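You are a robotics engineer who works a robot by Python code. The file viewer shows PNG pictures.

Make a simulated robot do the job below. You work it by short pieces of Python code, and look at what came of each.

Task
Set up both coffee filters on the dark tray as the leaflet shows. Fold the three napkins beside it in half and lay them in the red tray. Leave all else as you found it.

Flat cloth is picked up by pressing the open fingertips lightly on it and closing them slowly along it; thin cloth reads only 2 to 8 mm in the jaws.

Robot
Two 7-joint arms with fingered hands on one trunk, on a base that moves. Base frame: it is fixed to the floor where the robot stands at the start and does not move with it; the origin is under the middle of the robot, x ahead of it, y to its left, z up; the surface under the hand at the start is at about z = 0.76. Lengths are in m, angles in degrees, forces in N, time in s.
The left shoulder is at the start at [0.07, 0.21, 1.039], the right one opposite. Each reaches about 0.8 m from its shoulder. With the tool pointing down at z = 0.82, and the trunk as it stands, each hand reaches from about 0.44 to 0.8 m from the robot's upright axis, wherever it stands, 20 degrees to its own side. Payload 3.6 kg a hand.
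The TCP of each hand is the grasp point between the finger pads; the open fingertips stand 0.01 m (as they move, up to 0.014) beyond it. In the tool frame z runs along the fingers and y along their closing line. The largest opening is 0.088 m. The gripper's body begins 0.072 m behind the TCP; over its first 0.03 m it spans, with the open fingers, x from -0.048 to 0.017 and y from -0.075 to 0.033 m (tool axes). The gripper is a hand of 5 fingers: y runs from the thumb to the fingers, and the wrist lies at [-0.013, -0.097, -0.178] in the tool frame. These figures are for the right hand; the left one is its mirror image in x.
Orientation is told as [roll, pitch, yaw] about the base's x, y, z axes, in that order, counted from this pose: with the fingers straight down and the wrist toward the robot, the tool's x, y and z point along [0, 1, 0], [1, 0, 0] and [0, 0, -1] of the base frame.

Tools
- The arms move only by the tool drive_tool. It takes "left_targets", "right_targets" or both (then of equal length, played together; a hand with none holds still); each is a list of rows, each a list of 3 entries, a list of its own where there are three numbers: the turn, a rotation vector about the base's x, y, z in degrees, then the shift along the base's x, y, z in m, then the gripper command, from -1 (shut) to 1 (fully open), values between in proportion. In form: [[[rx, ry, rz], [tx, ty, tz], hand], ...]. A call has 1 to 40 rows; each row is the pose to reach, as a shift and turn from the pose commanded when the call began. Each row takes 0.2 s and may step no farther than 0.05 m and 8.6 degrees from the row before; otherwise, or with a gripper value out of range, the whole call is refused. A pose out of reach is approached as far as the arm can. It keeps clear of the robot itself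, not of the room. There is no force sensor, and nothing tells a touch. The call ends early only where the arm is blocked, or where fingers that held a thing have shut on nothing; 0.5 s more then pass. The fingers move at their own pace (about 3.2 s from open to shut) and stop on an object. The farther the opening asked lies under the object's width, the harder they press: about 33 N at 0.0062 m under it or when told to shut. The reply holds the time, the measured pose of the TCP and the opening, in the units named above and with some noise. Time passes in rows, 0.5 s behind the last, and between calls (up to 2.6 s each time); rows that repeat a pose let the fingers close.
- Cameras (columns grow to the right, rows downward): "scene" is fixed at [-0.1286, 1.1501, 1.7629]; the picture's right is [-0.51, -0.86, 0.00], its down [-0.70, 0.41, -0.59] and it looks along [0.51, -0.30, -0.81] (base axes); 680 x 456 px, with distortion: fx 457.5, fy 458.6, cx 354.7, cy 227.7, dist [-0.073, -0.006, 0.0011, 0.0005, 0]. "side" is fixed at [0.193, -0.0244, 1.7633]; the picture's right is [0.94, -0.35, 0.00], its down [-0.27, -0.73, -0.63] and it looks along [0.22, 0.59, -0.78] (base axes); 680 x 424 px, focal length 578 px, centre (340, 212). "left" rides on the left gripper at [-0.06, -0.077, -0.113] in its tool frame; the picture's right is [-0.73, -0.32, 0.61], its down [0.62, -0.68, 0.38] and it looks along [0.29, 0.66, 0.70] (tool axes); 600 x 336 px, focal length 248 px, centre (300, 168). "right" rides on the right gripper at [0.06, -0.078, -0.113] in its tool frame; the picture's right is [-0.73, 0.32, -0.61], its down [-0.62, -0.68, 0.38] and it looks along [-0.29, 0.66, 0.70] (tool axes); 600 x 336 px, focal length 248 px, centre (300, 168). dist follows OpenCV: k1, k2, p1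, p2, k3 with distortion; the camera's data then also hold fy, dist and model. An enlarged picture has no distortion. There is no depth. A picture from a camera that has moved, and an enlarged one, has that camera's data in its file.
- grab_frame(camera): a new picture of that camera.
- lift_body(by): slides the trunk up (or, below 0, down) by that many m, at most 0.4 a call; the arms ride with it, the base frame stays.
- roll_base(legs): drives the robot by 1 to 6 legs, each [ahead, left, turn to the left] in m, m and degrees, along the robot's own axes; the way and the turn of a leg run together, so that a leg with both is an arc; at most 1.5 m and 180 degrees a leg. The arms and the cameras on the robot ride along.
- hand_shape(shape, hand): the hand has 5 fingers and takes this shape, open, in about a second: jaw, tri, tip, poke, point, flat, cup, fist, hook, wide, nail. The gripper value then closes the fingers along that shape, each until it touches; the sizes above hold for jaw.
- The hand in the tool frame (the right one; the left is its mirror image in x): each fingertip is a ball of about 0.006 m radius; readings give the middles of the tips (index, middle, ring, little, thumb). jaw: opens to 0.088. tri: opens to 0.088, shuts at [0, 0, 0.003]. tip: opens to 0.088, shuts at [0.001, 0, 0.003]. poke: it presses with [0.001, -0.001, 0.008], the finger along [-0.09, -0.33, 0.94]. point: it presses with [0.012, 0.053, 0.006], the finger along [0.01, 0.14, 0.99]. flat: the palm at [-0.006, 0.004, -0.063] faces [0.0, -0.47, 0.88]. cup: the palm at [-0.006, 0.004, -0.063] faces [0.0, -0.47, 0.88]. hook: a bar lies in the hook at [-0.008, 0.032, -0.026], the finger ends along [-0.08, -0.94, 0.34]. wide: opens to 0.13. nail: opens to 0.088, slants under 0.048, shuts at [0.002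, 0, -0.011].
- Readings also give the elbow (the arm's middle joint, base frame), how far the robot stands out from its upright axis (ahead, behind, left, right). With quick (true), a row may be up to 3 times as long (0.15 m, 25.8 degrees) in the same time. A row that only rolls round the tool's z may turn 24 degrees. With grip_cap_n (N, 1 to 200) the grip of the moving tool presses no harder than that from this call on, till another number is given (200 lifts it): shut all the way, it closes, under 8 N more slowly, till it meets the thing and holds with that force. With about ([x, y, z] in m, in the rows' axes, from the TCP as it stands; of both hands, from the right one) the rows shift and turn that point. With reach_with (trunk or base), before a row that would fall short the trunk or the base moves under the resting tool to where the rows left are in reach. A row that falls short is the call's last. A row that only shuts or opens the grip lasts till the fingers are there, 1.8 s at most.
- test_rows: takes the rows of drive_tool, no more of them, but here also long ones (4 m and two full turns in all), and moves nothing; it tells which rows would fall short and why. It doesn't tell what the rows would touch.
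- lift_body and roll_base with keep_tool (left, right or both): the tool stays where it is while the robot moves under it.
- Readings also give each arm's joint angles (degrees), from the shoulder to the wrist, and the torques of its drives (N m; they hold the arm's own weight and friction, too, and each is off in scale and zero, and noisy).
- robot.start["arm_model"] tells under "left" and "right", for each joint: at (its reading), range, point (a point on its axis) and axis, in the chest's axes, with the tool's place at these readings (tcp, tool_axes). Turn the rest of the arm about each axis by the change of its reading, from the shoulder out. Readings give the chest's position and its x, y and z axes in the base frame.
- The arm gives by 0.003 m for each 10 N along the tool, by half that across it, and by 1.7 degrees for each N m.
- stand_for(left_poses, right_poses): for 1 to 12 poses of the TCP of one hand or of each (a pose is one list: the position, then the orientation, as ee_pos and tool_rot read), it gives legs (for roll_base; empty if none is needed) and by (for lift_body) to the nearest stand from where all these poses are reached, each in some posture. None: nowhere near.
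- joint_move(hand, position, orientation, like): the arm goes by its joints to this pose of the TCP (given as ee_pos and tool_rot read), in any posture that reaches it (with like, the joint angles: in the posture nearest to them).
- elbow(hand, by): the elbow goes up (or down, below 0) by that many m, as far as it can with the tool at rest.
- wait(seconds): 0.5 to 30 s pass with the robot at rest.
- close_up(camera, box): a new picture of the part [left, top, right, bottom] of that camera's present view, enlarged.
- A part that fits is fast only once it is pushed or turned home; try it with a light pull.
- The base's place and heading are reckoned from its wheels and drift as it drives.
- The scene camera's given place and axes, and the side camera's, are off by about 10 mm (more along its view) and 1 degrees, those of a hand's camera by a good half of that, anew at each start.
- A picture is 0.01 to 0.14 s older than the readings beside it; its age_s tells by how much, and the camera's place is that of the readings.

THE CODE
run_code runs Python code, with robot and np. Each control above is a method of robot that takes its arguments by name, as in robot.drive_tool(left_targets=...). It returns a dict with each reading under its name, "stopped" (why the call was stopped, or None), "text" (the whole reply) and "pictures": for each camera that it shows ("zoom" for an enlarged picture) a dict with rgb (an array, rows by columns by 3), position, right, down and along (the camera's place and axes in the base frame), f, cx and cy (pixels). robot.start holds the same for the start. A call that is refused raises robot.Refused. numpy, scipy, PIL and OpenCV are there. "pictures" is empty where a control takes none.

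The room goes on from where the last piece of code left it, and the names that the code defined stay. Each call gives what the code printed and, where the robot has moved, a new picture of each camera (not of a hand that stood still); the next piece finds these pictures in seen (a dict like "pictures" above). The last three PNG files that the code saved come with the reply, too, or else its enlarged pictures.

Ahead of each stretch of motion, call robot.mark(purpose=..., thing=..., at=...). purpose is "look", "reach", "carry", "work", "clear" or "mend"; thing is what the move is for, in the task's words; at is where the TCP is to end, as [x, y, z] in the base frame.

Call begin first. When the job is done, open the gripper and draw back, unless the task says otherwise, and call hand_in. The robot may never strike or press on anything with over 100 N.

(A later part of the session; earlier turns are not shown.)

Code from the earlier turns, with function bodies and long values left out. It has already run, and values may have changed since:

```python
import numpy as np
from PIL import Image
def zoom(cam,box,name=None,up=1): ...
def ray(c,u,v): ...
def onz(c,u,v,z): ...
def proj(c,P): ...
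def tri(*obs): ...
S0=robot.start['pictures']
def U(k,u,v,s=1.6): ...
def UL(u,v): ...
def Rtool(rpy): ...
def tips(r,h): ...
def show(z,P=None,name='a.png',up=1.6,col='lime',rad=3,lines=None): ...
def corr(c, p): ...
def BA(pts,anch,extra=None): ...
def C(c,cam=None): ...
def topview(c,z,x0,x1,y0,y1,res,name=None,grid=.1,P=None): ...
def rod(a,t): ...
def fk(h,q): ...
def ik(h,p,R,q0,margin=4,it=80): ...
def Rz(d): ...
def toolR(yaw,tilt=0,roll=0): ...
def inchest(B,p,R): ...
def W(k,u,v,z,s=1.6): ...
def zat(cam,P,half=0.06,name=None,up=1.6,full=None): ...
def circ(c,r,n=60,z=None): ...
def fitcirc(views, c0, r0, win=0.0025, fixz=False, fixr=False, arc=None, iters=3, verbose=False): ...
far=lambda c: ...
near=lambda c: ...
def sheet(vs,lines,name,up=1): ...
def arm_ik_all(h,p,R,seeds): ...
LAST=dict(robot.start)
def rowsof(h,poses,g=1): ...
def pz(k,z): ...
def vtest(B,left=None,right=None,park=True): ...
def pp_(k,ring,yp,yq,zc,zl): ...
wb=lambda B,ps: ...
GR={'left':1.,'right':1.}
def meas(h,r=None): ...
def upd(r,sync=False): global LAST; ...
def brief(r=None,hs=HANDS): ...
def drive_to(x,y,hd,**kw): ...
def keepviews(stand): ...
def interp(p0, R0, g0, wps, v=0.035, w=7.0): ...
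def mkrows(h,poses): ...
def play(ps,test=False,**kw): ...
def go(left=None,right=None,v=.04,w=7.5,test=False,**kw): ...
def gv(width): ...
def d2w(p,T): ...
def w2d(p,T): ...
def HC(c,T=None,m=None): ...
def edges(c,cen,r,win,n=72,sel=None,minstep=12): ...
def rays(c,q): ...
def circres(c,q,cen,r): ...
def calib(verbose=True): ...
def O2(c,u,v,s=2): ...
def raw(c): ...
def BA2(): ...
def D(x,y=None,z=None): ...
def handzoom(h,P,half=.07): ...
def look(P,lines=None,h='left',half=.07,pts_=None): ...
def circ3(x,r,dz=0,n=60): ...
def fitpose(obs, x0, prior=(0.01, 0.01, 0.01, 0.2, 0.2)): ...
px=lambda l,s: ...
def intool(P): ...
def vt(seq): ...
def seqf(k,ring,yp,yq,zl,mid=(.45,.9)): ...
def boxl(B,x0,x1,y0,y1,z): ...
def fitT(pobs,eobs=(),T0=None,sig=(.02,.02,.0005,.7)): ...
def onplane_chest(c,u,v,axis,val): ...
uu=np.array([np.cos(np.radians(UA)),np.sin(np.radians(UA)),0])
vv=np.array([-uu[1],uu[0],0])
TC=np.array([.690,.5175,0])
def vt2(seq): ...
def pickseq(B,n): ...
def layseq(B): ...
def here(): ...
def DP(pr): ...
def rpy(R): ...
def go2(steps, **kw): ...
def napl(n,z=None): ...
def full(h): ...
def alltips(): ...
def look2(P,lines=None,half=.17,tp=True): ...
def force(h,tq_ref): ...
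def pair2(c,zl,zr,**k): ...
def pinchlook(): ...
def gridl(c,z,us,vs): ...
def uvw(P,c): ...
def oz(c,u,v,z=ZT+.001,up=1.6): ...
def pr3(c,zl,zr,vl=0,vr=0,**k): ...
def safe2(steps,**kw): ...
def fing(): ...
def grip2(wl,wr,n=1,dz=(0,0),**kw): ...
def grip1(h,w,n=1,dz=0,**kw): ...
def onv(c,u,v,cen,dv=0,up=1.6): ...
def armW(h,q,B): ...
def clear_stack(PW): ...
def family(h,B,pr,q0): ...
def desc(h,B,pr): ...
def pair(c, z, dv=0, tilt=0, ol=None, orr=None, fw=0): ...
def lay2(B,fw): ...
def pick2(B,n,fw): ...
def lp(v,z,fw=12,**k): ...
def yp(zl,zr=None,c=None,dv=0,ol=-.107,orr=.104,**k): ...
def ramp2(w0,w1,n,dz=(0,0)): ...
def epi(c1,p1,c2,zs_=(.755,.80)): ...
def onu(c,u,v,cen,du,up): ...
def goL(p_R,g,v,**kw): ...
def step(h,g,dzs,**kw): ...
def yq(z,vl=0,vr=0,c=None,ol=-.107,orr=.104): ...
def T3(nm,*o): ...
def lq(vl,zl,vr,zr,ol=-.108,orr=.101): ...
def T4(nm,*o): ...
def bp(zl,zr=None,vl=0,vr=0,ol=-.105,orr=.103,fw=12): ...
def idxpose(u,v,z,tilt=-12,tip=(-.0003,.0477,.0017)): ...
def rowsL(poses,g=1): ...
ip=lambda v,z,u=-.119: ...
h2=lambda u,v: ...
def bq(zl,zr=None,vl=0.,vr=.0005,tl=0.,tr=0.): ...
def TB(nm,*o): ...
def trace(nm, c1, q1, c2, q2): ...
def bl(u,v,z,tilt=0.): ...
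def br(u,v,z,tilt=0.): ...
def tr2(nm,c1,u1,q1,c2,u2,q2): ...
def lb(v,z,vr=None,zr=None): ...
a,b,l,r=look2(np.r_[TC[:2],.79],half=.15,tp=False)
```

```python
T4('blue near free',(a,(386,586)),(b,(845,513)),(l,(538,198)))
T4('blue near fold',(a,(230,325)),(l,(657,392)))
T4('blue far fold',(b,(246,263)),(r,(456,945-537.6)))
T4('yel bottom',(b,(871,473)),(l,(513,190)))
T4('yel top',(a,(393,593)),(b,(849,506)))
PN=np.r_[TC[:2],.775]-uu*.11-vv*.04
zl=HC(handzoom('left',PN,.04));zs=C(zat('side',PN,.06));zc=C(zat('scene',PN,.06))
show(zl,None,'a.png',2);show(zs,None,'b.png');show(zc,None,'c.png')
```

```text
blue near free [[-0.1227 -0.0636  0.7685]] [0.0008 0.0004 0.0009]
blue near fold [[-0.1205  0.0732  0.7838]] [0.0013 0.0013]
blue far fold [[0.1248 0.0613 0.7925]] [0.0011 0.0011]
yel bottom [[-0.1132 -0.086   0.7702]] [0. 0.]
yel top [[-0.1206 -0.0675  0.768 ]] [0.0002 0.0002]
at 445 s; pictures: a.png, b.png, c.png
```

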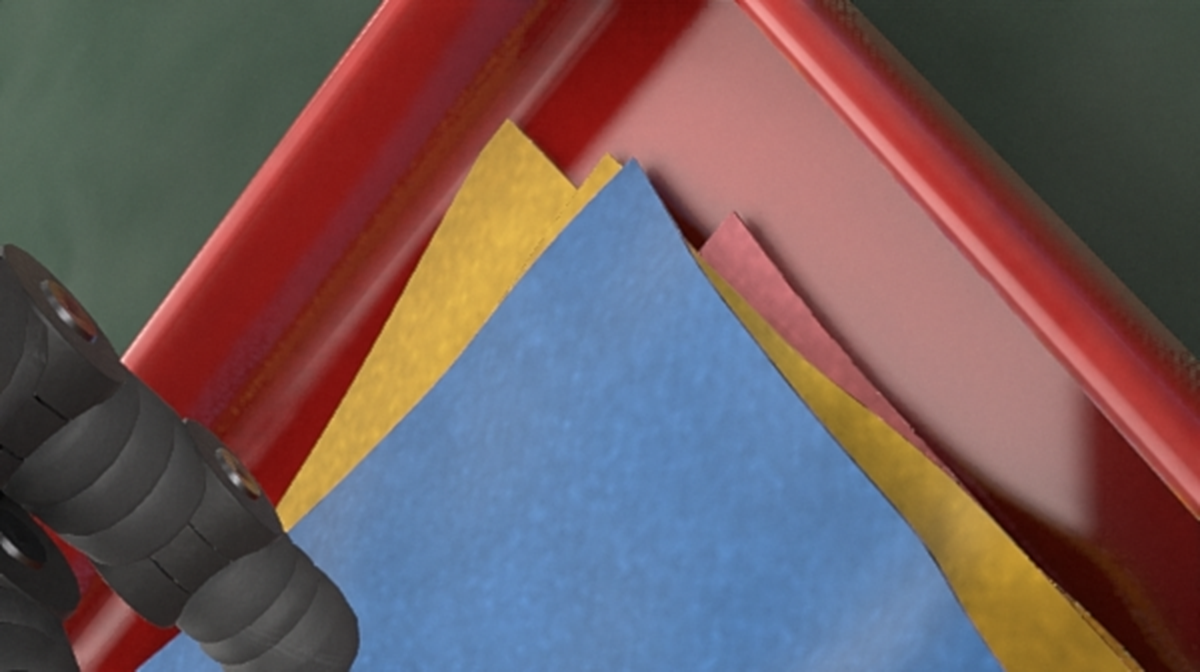

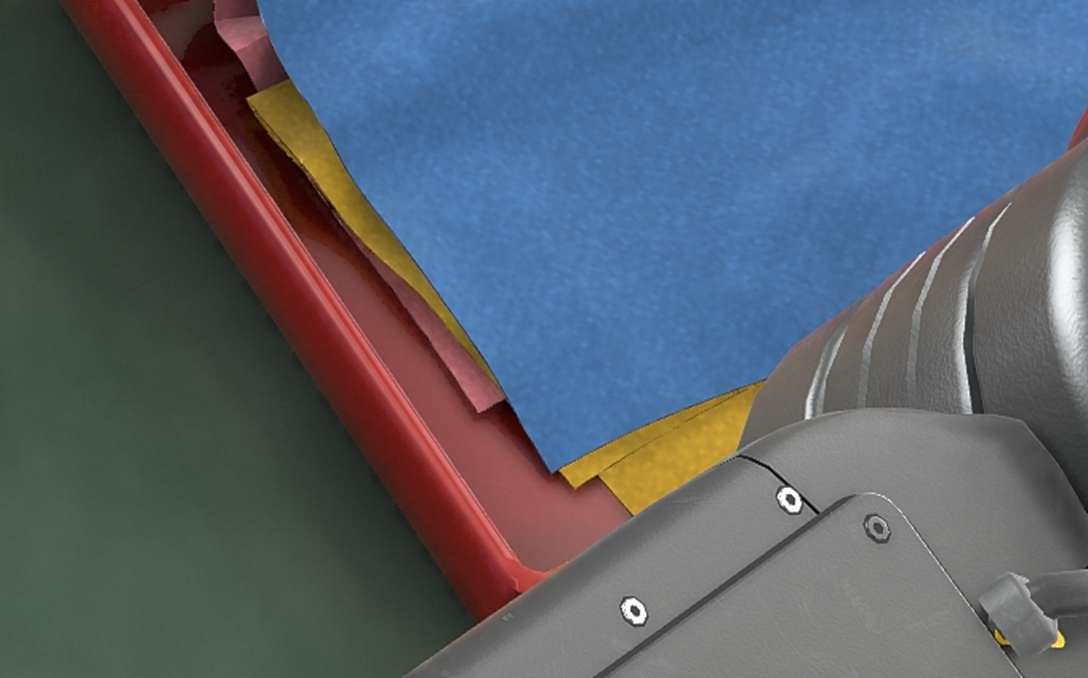

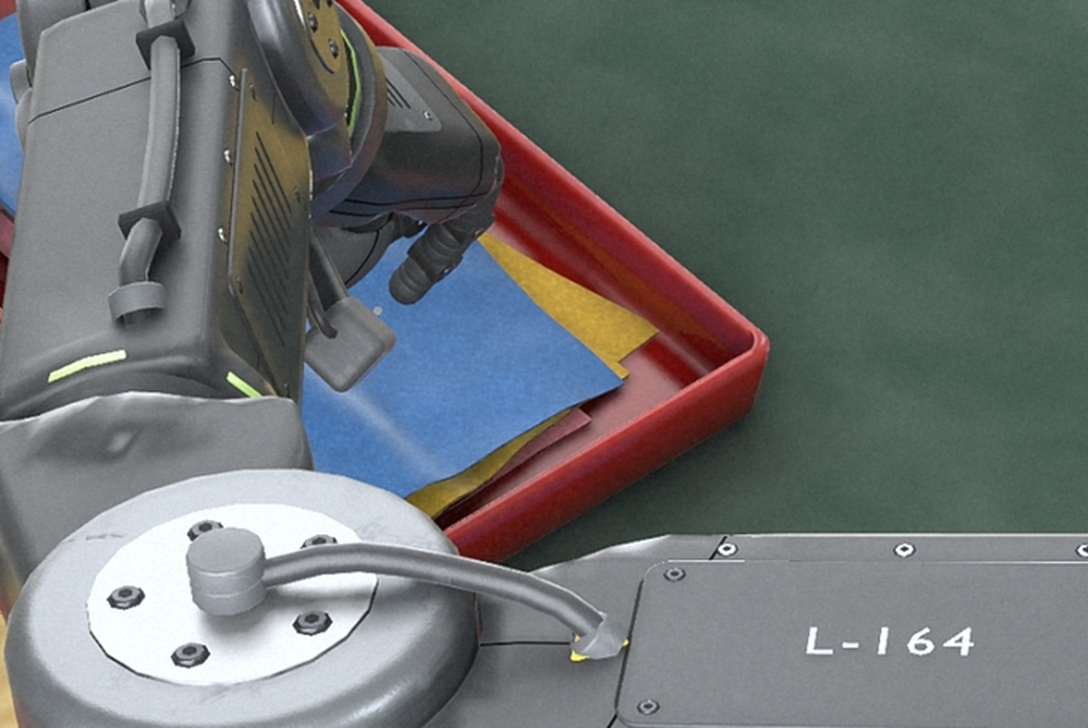

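```python
R_l,R_r=lb(0,.9)[0][1],lb(0,.9)[1][1]
m1=((np.array([.575,.525,.905]),R_l),(np.array([.745,.52,.91]),R_r))
fin=((np.array([.50,.385,.965]),R_l),(np.array([.62,.24,.965]),R_r))
Bh=here();print(vt2([(Bh,m1),(Bh,fin)]))
q=np.array(LAST['left_joint angles'],float)
for pr in(m1,fin):
    q,e=ik('left',*inchest(Bh,*pr[0]),q,margin=1);PW=armW('left',q,Bh);print(np.round(PW[3],3),round(clear_stack(PW),3))
robot.mark(purpose='clear',thing='blue napkin',at=[float(x) for x in DP(fin[0])[0]])
safe2([(m1,gv(.062),.03),(fin,1,.04)])
brief()
a=C(zat('side',np.r_[TC[:2],.78],.13));b=C(zat('scene',np.r_[TC[:2],.78],.13));show(a,None,'a.png');show(b,None,'b.png')
zc=C(zat('scene',[.31,.77,.84],.14));show(zc,None,'c.png')
```

```text
every row is in reach
[0.314 0.802 1.113] 0.128
[0.363 0.752 1.166] 0.179
t 447.6 stopped None base [0.124, 0.351, 22.4] chest [0.1282, 0.3501, 1.149]
  left [0.5048, 0.3977, 0.9652] [12.0, 0.1, -82.9] w 0.0756 cmd [0.5054 0.399  0.9647] q [92.7, 20.7, -93.9, 116.3, 86.2, -47.9, -12.1] elb [0.353, 0.76, 1.161]
  right [0.6268, 0.2549, 0.9655] [-12.3, -0.1, 97.0] w 0.0777 cmd [0.6273 0.2557 0.9647] q [62.4, 85.3, -62.3, 122.0, 105.1, -55.8, -47.6] elb [0.434, -0.078, 1.138]
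at 450 s; pictures: scene, right, left, side, a.png, b.png, c.png
```

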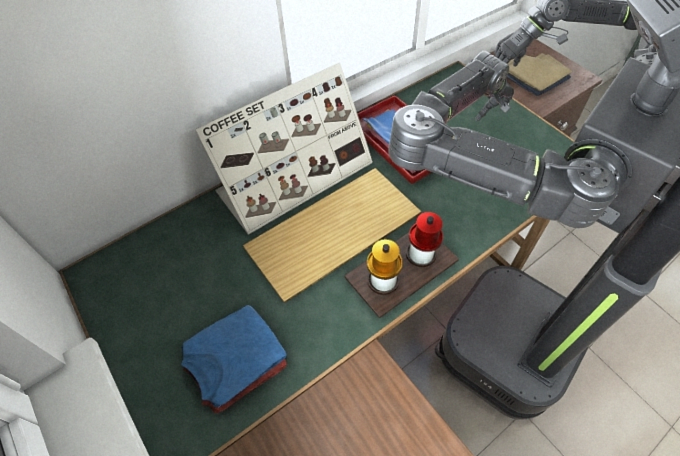

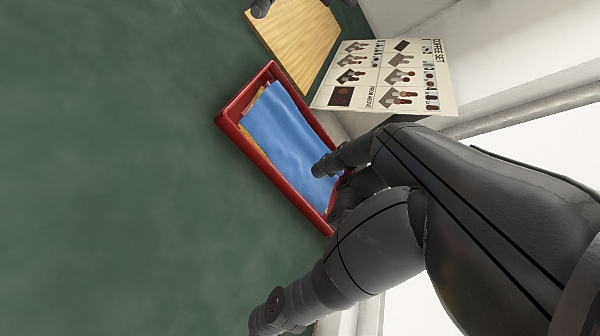

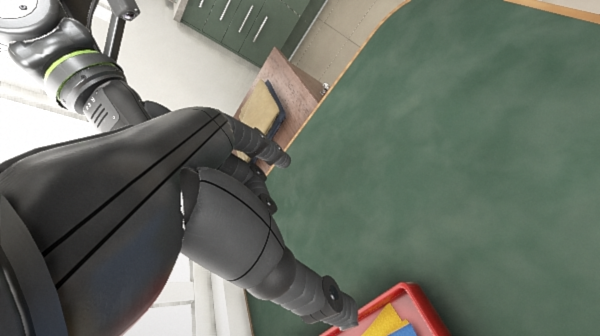

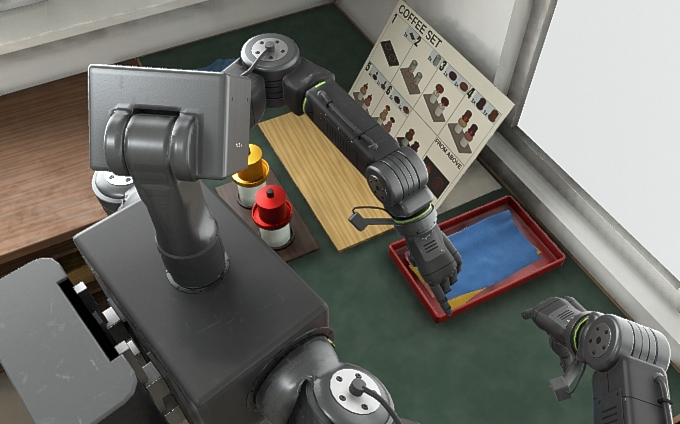

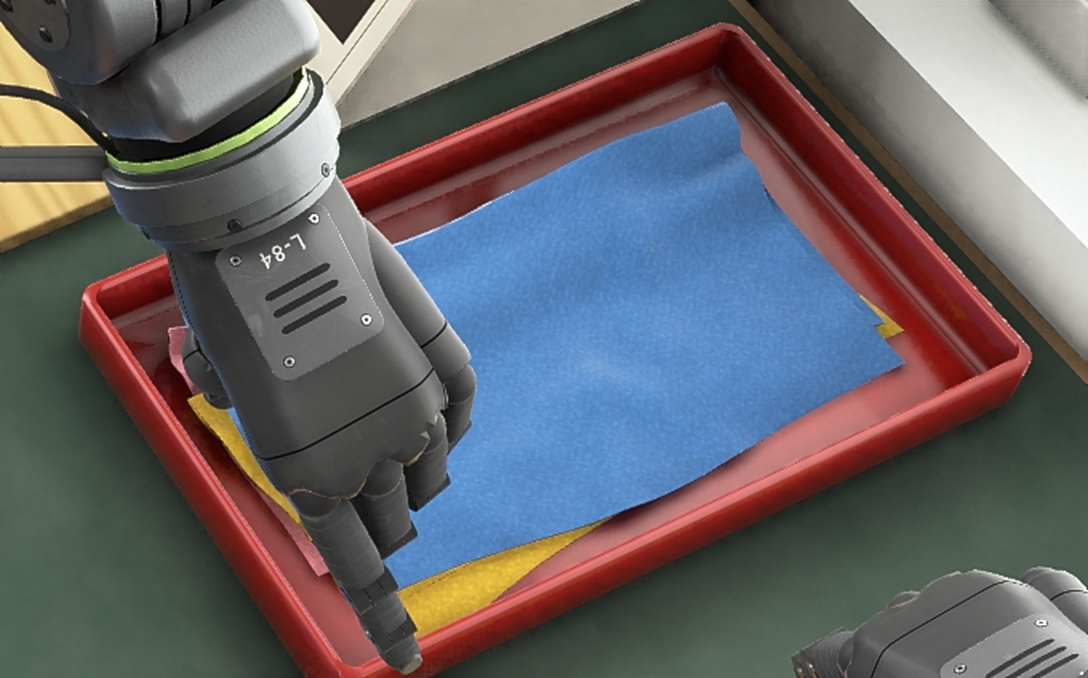

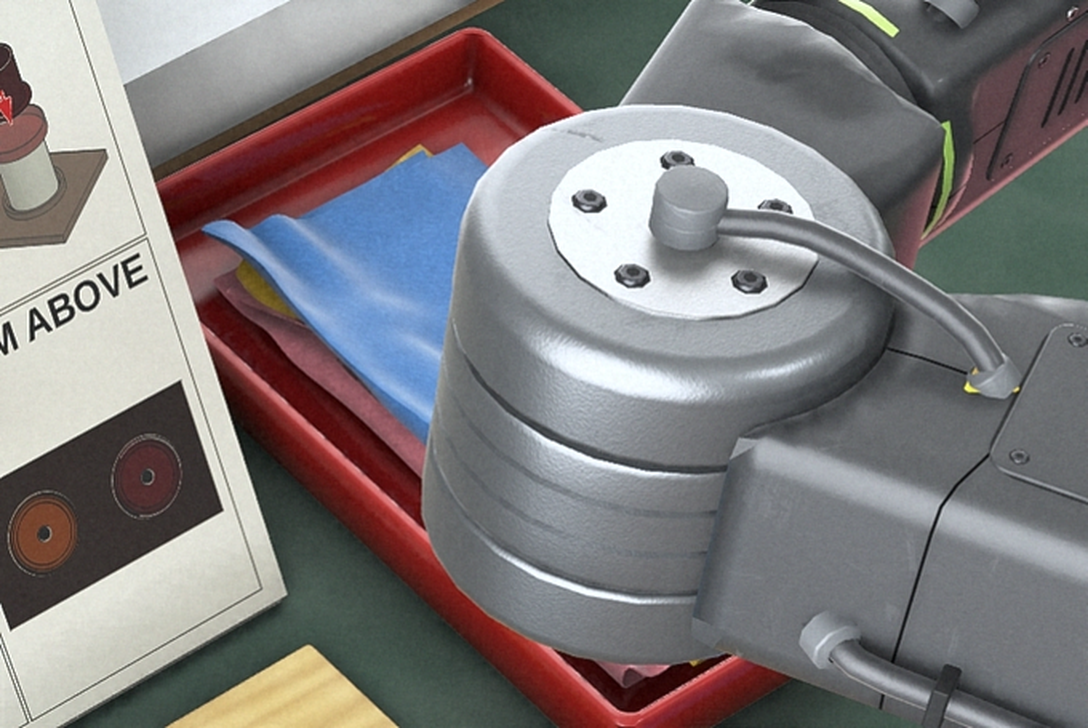

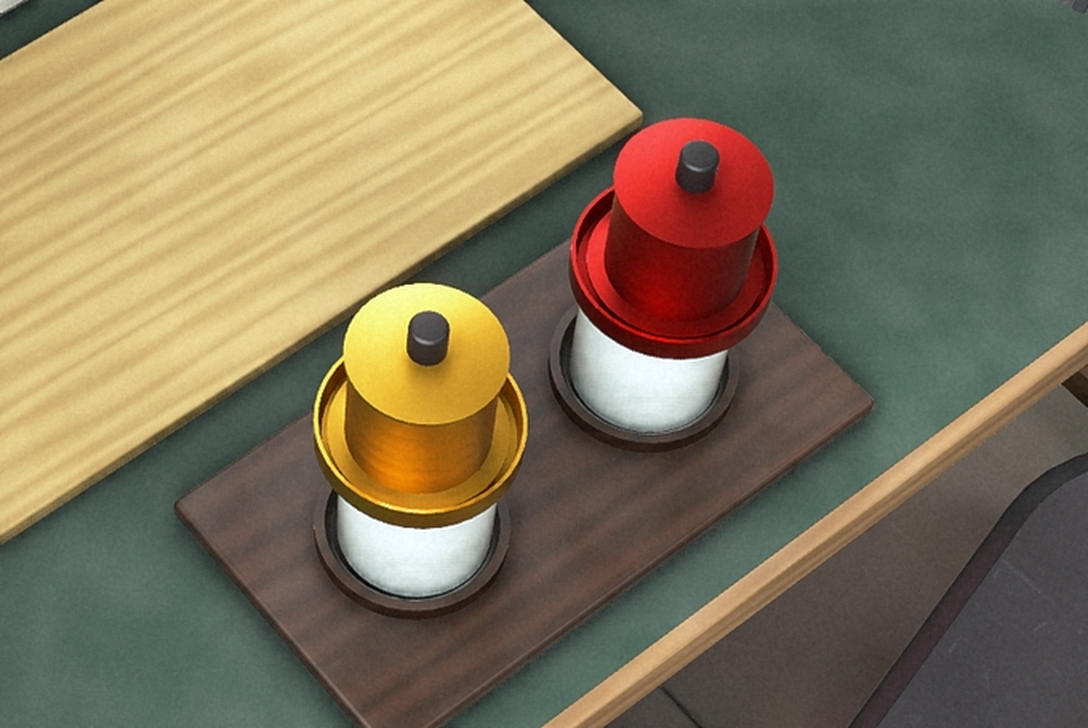

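```python
T4('blue far top',(a,(902,364)),(b,(463,142)))
T4('blue far bottom',(a,(883,321)),(b,(426,150)))
now={k:robot.grab_frame(camera=k)['pictures'][k]['rgb'] for k in('scene','side')}
im=Image.new('RGB',(1360,880))
im.paste(Image.fromarray(S0['scene']['rgb']),(0,0));im.paste(Image.fromarray(now['scene']),(680,0))
im.paste(Image.fromarray(S0['side']['rgb']),(0,456));im.paste(Image.fromarray(now['side']),(680,456));im.save('a.png')
z=robot.close_up(camera='scene',box=[185,60,455,241])['pictures']['zoom'];Image.fromarray(z['rgb']).resize((1224,821),Image.LANCZOS).save('b.png')
zs=C(zat('side',[.31,.77,.85],.1));show(zs,None,'c.png')
print(GR,LAST['left_gripper_width'],LAST['right_gripper_width'])
```

```text
blue far top [[ 0.1231 -0.0637  0.7688]] [0.0007 0.0007]
blue far bottom [[ 0.1254 -0.0465  0.7729]] [0.0002 0.0002]
{'left': 1.0, 'right': 1.0} 0.0756 0.0777
at 455 s; pictures: a.png, b.png, c.png
```

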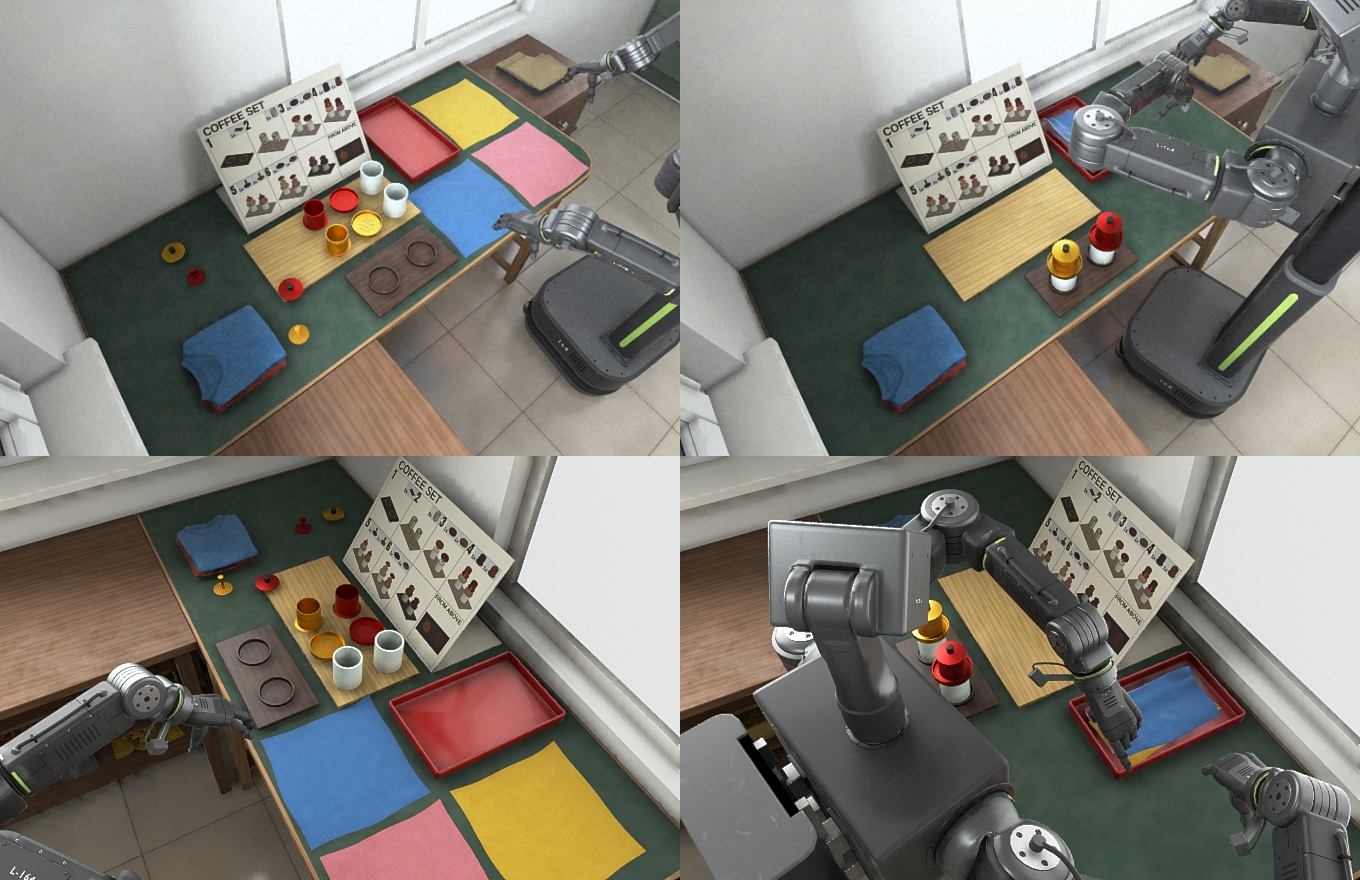

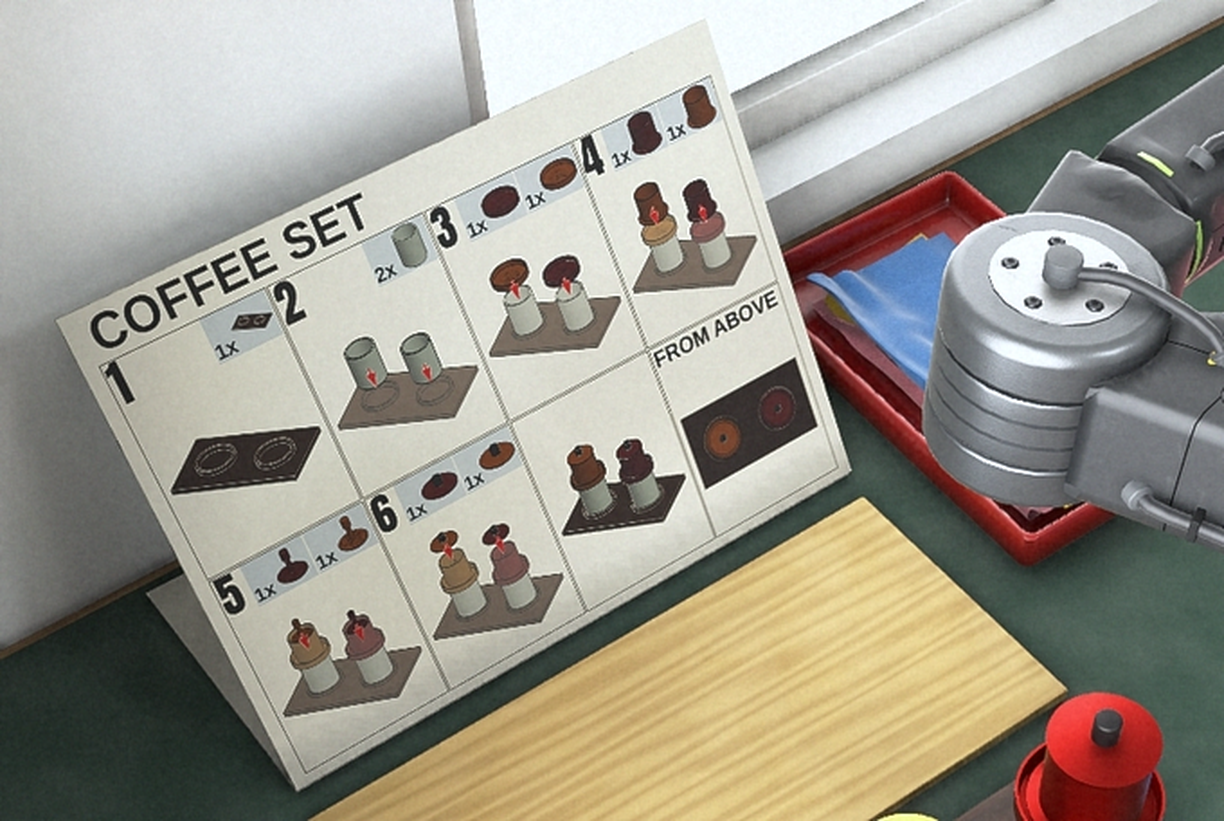

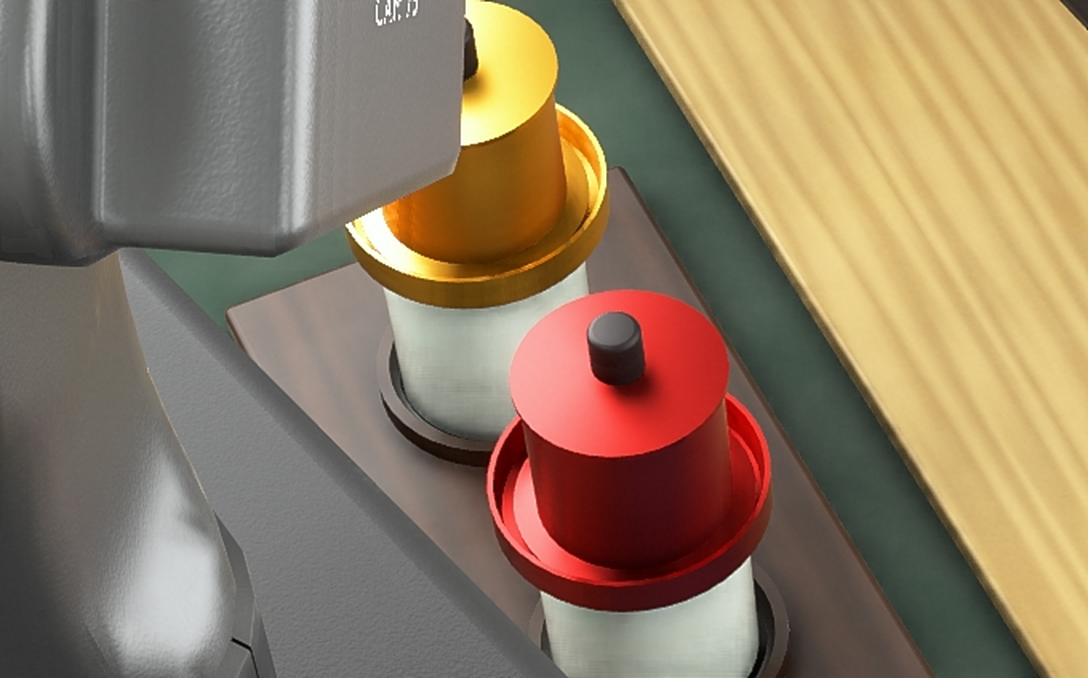

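Request:
hand_in()

```text
Handed in.
```

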